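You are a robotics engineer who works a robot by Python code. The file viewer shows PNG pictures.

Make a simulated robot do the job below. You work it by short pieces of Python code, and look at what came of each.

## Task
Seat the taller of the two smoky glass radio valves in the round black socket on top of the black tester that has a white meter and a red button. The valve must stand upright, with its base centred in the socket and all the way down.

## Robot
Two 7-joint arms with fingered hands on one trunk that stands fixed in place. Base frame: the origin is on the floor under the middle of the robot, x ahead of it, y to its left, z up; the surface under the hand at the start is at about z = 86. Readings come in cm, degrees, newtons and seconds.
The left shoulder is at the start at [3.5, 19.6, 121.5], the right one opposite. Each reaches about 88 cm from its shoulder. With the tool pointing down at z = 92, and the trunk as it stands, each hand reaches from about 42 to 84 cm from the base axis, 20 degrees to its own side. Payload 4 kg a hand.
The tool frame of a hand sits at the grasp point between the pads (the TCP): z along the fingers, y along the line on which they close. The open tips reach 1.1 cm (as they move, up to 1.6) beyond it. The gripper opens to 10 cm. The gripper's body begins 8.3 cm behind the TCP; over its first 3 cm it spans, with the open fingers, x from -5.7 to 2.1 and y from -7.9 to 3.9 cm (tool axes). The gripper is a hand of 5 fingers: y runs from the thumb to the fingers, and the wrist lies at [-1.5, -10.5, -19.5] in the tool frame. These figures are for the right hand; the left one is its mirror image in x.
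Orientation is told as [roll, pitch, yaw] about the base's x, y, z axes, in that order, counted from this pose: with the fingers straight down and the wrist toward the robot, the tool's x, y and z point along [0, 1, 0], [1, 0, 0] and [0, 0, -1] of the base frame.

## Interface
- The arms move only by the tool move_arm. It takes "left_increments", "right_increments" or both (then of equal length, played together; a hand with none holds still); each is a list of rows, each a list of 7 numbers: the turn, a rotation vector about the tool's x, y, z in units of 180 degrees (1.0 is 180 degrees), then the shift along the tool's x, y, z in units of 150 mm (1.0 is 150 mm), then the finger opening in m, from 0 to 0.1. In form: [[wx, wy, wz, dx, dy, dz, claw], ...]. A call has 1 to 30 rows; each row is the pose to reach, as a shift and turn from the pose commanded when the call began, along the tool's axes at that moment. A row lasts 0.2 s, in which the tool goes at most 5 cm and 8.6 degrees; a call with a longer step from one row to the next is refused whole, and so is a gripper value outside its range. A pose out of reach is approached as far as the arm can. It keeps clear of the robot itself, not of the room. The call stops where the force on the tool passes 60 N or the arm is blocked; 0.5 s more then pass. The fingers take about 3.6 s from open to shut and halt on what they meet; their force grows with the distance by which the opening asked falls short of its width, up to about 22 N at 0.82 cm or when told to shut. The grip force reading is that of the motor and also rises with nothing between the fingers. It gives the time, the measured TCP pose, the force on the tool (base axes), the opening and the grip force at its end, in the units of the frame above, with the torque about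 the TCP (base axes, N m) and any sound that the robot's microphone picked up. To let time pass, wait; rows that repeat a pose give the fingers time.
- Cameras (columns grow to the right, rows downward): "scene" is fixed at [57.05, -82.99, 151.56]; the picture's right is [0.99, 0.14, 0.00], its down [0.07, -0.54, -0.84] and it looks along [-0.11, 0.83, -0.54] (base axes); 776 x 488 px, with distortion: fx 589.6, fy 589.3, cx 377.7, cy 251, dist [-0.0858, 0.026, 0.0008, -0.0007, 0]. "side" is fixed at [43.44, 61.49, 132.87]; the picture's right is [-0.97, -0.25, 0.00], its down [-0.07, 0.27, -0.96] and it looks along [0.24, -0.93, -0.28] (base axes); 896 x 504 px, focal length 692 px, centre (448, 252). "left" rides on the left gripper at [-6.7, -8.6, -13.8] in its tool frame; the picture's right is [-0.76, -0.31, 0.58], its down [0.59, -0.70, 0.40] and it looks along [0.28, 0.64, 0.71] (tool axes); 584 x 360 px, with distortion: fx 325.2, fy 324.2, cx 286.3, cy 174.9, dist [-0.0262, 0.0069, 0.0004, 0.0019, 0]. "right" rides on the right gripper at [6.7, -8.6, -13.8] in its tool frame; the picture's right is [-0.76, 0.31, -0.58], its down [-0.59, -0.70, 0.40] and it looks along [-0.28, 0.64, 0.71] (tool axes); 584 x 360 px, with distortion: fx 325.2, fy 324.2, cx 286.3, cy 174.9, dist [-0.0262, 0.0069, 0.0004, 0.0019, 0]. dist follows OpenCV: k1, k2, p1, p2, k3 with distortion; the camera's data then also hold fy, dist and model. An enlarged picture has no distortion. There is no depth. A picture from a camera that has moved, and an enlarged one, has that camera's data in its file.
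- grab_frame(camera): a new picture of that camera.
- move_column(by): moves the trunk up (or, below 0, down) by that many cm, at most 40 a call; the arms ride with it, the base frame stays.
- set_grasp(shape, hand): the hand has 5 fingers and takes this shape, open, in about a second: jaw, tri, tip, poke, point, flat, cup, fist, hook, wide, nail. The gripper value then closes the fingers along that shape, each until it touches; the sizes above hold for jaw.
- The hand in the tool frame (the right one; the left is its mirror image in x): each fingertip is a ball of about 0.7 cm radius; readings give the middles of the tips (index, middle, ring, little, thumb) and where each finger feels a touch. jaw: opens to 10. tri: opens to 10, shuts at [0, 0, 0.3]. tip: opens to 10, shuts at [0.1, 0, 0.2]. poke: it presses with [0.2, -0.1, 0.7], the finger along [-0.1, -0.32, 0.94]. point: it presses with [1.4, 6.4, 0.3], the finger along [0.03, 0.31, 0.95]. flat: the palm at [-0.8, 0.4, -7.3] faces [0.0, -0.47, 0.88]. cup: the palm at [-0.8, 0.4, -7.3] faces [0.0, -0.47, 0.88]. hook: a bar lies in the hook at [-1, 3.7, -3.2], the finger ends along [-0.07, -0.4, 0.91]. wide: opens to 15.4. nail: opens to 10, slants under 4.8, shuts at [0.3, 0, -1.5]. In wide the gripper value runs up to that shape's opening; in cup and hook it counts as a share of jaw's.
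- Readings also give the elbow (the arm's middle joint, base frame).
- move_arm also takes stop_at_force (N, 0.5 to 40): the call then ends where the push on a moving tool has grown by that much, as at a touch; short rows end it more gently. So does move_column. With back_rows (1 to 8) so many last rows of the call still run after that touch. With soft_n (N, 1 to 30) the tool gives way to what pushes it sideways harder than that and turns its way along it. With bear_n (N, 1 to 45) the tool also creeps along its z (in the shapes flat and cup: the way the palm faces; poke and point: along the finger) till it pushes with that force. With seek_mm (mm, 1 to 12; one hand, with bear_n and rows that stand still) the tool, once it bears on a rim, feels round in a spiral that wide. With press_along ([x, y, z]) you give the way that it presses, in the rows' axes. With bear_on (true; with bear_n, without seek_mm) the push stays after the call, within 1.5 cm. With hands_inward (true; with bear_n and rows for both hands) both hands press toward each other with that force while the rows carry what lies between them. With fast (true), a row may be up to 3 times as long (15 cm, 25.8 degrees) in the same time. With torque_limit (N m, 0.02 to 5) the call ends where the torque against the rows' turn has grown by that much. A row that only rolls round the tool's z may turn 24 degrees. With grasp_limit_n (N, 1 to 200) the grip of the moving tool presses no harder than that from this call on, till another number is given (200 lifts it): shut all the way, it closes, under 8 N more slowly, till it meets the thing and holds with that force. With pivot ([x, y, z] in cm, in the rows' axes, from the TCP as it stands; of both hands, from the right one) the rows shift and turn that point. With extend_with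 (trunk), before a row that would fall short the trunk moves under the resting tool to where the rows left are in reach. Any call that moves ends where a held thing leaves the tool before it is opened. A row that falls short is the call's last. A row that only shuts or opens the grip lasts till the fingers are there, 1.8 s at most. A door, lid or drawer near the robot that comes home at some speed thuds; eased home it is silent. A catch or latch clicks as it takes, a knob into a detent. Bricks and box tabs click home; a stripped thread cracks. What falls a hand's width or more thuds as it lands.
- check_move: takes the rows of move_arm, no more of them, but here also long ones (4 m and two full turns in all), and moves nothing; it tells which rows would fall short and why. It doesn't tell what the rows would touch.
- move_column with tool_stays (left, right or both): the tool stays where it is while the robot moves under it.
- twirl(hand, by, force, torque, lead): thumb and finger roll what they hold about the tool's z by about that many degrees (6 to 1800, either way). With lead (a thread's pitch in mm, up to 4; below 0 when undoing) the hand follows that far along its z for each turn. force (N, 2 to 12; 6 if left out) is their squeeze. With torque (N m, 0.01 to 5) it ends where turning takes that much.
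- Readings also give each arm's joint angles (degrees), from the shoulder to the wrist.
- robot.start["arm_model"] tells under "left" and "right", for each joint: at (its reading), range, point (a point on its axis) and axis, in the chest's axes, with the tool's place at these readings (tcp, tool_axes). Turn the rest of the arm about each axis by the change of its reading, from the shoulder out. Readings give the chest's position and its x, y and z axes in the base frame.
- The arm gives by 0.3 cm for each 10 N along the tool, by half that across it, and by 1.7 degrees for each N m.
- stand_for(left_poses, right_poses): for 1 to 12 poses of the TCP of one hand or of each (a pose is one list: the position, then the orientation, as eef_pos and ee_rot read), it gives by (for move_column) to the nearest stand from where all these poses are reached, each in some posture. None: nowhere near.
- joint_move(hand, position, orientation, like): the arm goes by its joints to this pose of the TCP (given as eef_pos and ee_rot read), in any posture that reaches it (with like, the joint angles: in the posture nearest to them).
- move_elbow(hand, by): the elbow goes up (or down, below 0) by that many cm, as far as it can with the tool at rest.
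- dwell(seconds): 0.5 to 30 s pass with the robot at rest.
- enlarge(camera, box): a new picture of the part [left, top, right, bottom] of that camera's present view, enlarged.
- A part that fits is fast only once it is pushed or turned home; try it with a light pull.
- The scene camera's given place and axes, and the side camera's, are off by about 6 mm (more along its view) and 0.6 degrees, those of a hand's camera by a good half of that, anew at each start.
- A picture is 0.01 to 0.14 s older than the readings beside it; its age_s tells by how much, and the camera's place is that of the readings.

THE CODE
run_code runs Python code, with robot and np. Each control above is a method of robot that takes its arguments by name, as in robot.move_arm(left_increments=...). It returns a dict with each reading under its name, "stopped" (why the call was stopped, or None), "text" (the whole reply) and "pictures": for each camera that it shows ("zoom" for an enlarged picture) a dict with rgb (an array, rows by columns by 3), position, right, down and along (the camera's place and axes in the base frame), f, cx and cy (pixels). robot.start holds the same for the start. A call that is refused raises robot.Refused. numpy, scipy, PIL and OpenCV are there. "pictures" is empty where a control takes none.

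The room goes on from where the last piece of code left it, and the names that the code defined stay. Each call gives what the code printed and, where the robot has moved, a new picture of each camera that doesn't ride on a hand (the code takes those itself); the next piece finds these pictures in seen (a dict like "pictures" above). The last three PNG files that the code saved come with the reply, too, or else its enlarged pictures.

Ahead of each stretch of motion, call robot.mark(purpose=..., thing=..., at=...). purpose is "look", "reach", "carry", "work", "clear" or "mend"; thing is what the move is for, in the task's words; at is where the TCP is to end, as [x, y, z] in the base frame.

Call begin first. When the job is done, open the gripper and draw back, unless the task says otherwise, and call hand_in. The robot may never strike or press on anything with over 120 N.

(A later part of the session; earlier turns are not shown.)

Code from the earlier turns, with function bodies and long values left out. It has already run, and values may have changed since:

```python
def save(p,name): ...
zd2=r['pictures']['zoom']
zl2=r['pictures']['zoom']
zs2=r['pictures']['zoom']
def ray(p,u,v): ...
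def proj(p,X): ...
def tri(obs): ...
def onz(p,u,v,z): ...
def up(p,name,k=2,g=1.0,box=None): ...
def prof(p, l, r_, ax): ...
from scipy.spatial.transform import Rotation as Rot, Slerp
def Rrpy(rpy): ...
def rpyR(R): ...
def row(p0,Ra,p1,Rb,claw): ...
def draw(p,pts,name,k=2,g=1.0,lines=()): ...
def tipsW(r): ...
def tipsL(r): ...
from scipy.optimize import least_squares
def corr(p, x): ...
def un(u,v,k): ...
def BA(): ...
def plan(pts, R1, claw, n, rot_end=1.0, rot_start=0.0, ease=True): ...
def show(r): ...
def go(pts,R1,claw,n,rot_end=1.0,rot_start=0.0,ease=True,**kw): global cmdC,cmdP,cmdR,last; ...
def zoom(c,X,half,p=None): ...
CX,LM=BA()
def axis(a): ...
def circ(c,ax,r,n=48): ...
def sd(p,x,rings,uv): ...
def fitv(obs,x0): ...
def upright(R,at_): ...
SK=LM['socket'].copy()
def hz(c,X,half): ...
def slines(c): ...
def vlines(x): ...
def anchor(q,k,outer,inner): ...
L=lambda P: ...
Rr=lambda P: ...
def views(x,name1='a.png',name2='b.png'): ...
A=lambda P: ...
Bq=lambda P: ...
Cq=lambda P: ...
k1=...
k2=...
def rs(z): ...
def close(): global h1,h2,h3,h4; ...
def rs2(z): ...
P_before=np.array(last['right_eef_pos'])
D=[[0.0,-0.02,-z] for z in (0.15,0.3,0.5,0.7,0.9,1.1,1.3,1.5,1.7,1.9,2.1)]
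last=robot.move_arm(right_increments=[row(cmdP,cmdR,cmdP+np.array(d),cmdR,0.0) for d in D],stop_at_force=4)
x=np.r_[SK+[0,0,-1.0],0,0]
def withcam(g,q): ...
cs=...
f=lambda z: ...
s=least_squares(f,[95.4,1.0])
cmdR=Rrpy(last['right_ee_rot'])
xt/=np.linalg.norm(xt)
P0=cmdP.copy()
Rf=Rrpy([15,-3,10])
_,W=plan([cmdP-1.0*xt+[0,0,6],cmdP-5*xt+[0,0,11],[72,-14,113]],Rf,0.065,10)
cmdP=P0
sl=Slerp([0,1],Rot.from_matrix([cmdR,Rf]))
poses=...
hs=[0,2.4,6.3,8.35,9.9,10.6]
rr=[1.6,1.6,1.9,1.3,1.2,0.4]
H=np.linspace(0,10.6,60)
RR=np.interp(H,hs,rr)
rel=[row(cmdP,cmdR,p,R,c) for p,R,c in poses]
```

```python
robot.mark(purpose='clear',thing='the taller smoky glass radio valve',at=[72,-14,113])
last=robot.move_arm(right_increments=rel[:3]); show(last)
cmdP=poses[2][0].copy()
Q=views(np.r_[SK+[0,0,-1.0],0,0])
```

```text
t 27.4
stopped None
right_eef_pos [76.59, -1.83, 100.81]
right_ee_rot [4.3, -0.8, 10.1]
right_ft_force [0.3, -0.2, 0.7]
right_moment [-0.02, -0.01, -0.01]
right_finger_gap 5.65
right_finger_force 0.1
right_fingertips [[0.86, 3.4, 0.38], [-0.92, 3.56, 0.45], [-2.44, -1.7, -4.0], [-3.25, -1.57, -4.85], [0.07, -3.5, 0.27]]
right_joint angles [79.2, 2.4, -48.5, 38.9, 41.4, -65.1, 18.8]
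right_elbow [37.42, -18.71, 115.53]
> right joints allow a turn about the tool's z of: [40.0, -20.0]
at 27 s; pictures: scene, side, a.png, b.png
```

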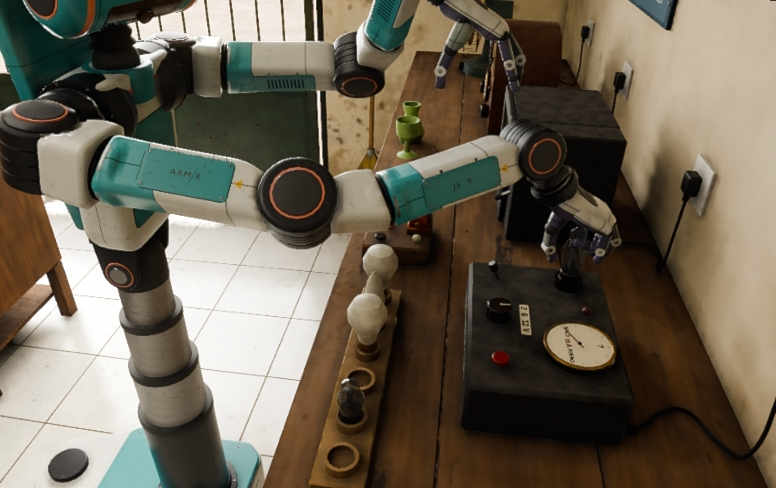

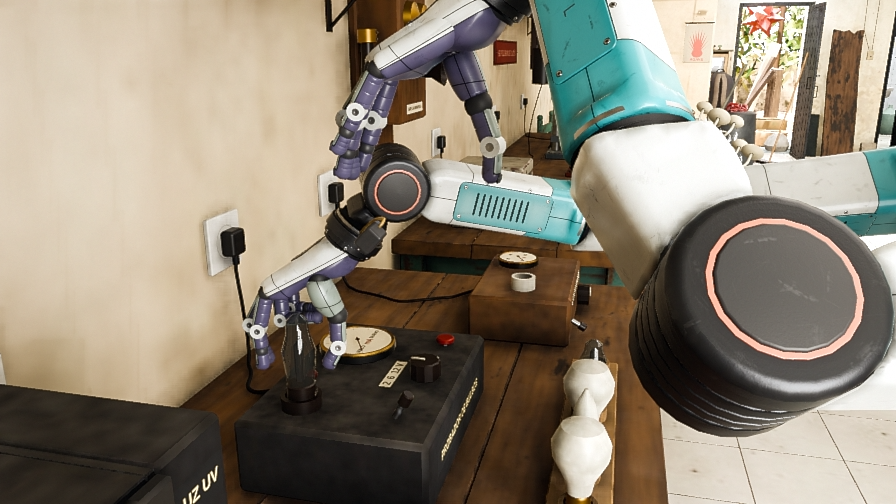

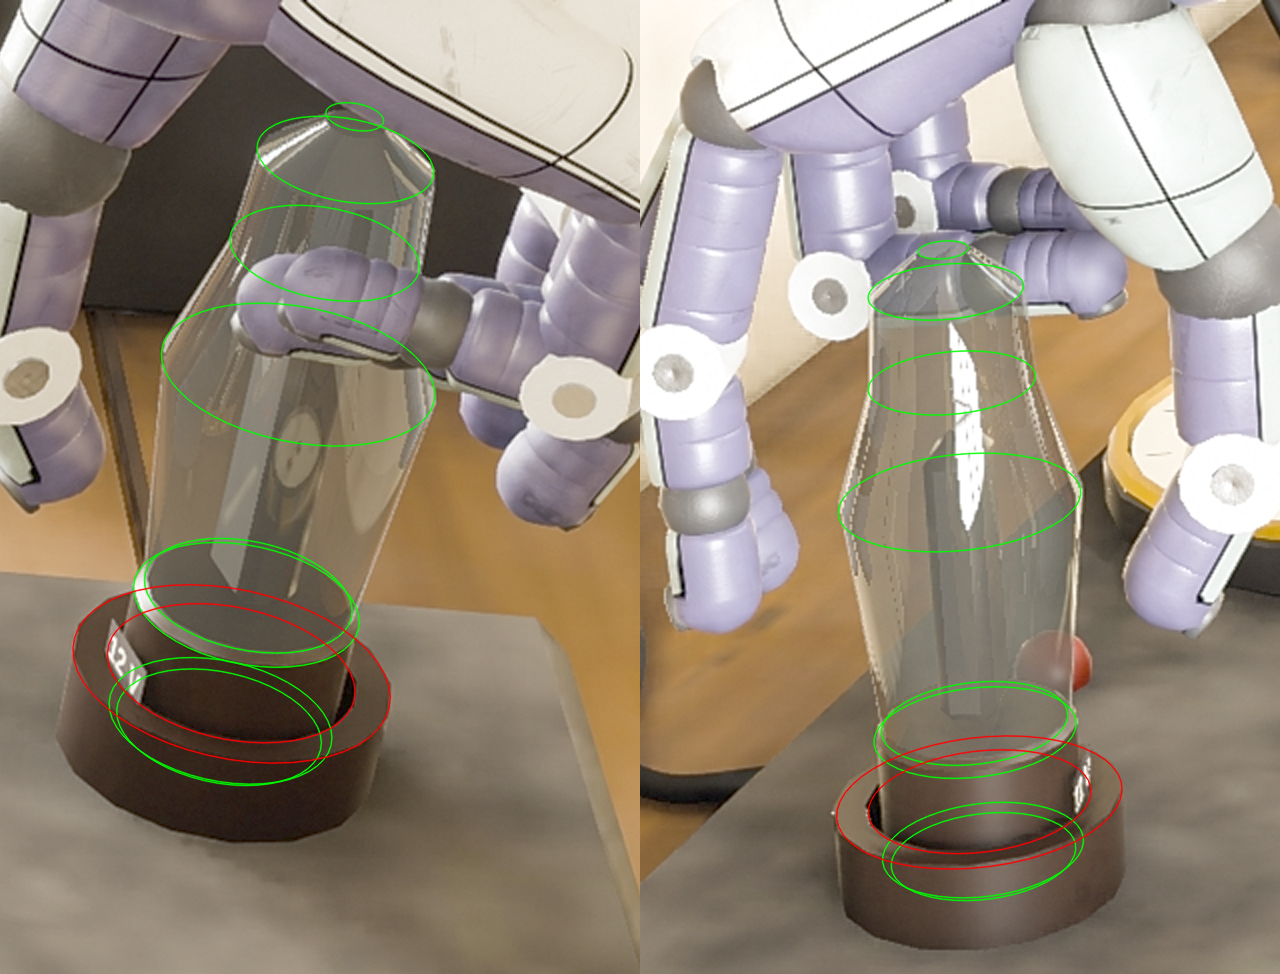

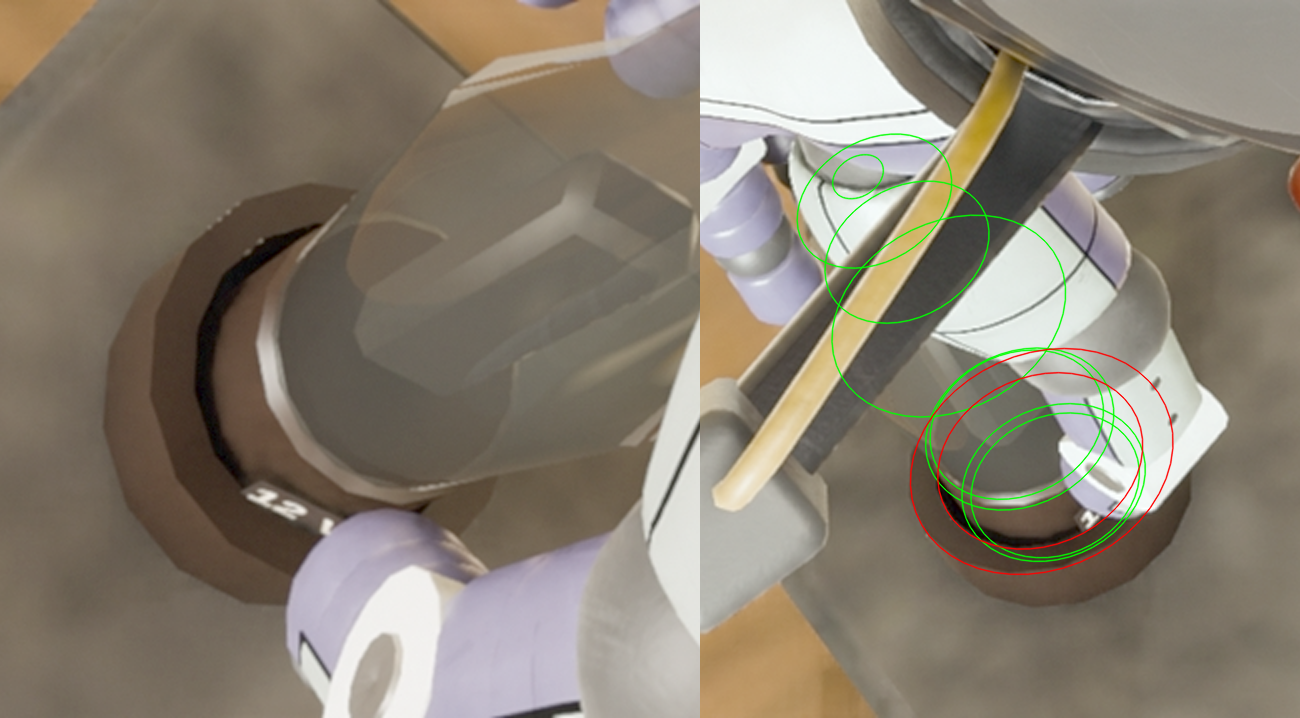

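```python
robot.mark(purpose='clear',thing='the taller smoky glass radio valve',at=[72,-14,113])
last=robot.move_arm(right_increments=[row(cmdP,cmdR,p,R,0.09) for p,R,c in poses[3:]]); show(last)
g1=withcam(zoom('scene',SK+[0,0,3],7),k1); g2=withcam(zoom('side',SK+[0,0,5],8),k2); g4=hz('left',SK+[0,0,3],7)
x=np.r_[SK+[0,0,-1.0],0,0]
draw(g1,[],'a.png',1.5,0.6,vlines(x)); draw(g2,[],'b.png',1.5,0.8,vlines(x)); up(g4,'c.png',2,0.7)
```

```text
t 29.8
stopped None
right_eef_pos [71.98, -13.95, 113.1]
right_ee_rot [14.9, -2.8, 9.9]
right_ft_force [0.3, -0.3, -0.4]
right_moment [-0.03, 0.02, 0.02]
right_finger_gap 8.87
right_finger_force 0.0
right_fingertips [[0.97, 5.14, 0.16], [-0.96, 5.23, 0.52], [-2.44, -1.7, -4.0], [-3.25, -1.57, -4.85], [-0.02, -5.28, 0.28]]
right_joint angles [78.2, 22.6, -36.9, 64.3, 54.5, -80.7, 18.8]
right_elbow [35.64, -31.18, 115.53]
> right joints allow a turn about the tool's z of: [80.0, -50.0]
at 30 s; pictures: scene, side, a.png, b.png, c.png
```

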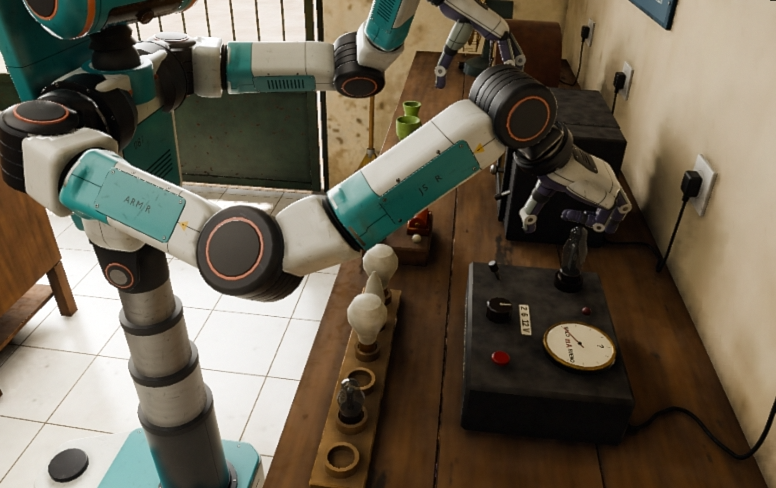

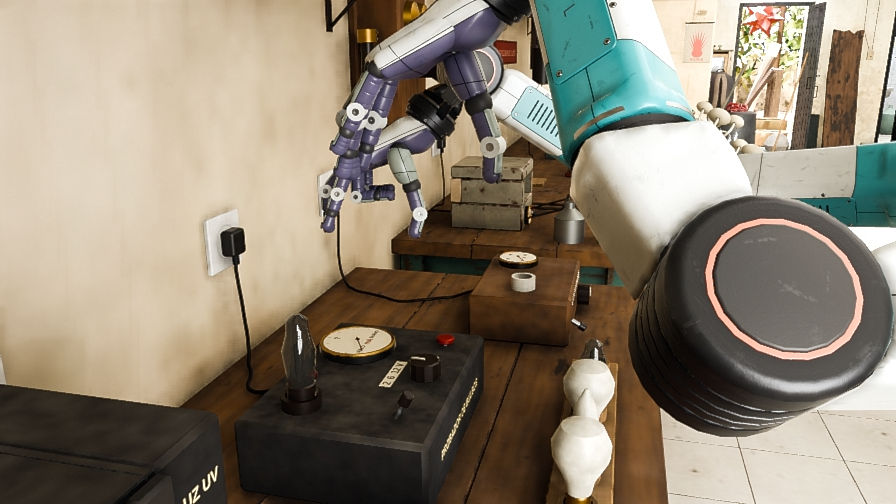

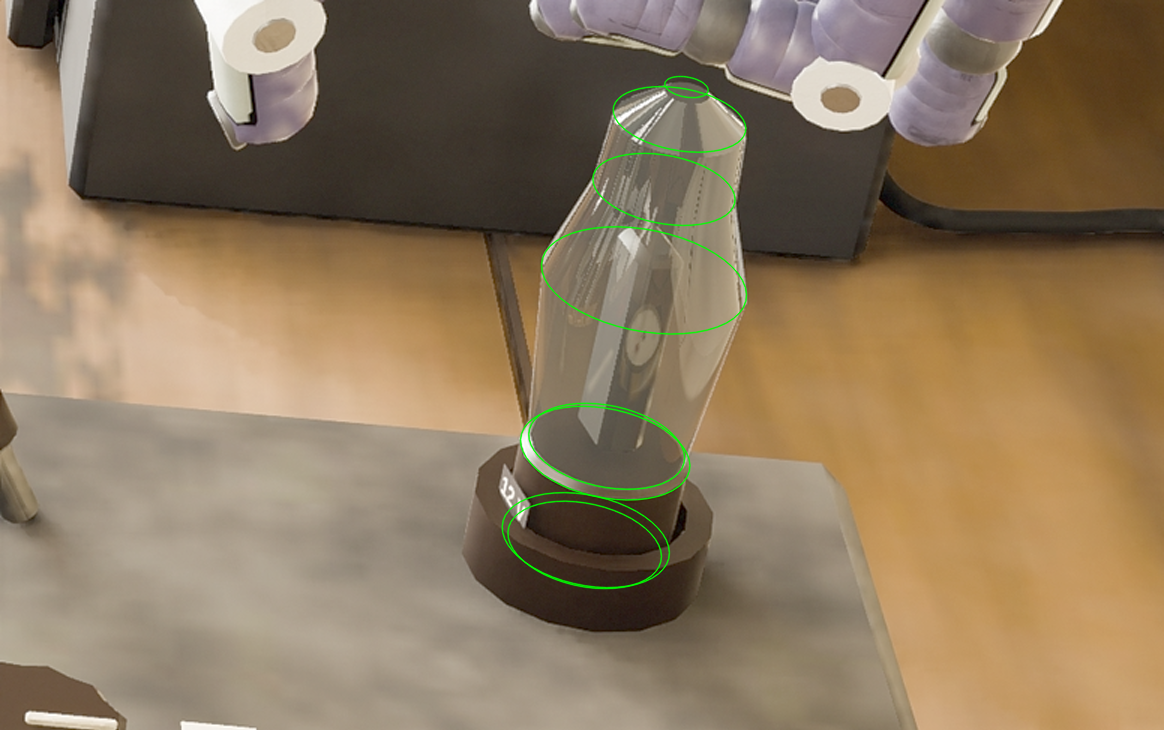

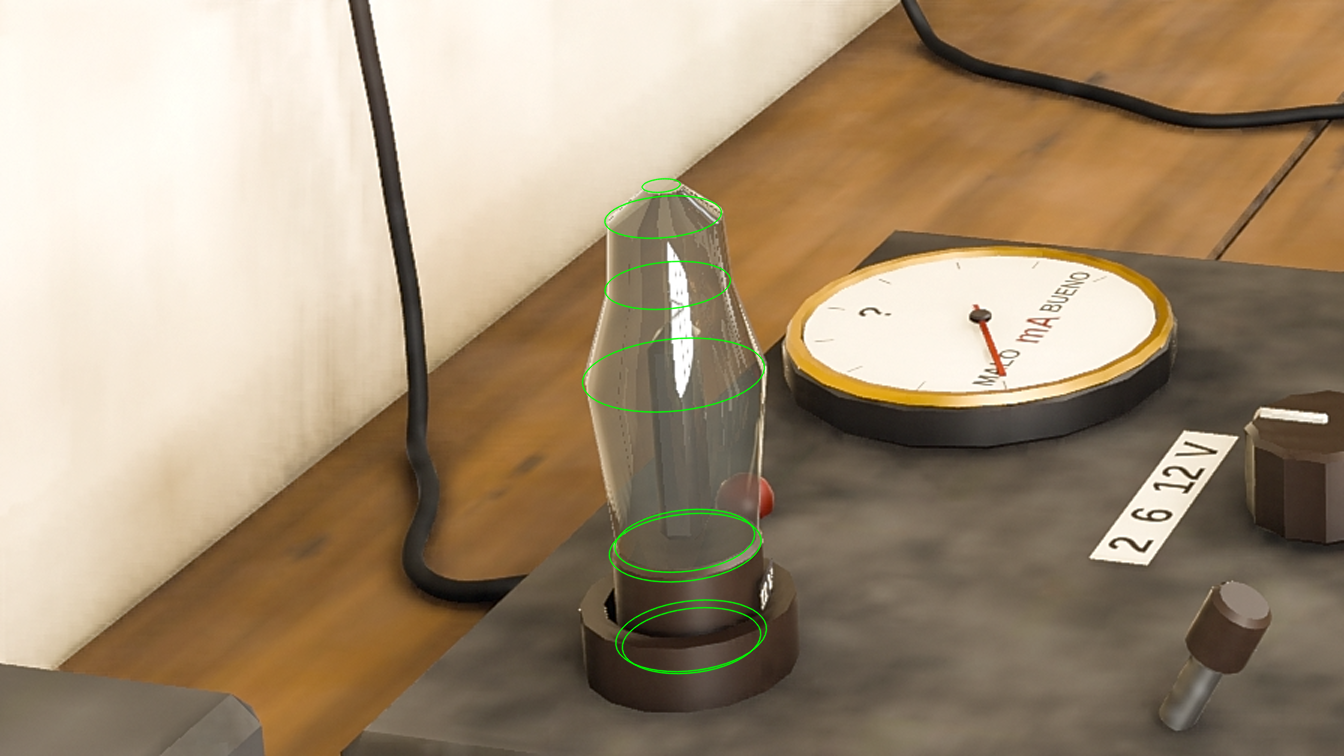

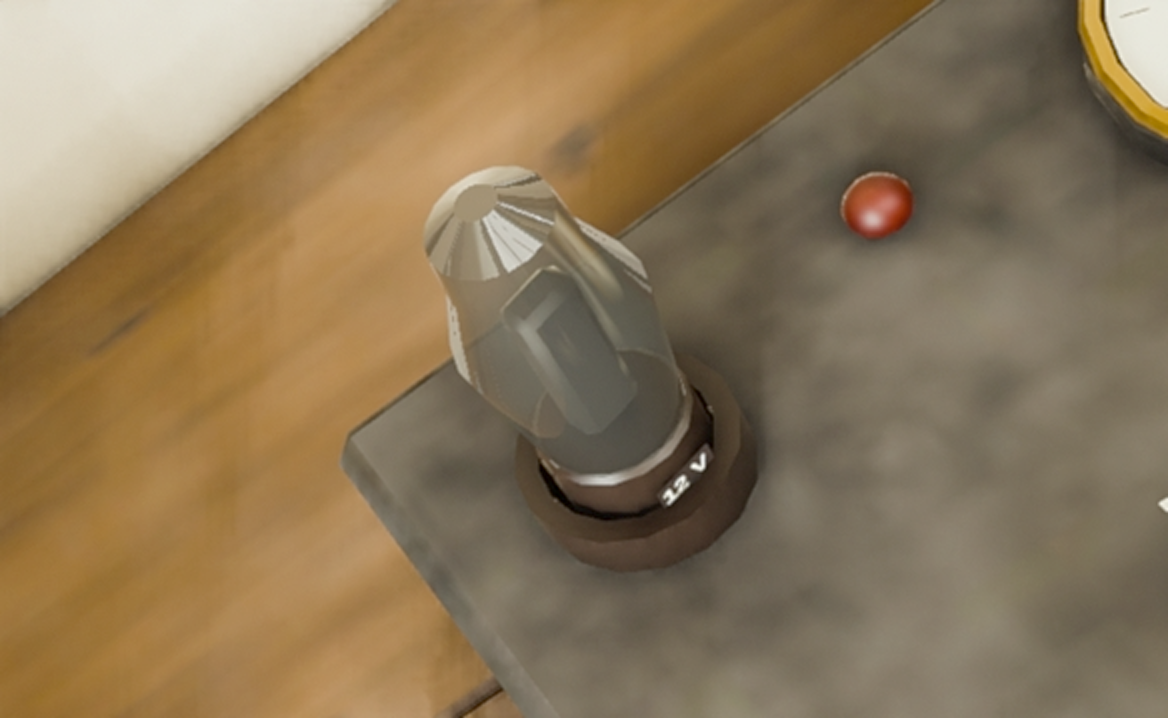

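Request:
hand_in()

```text
Handed in.
```

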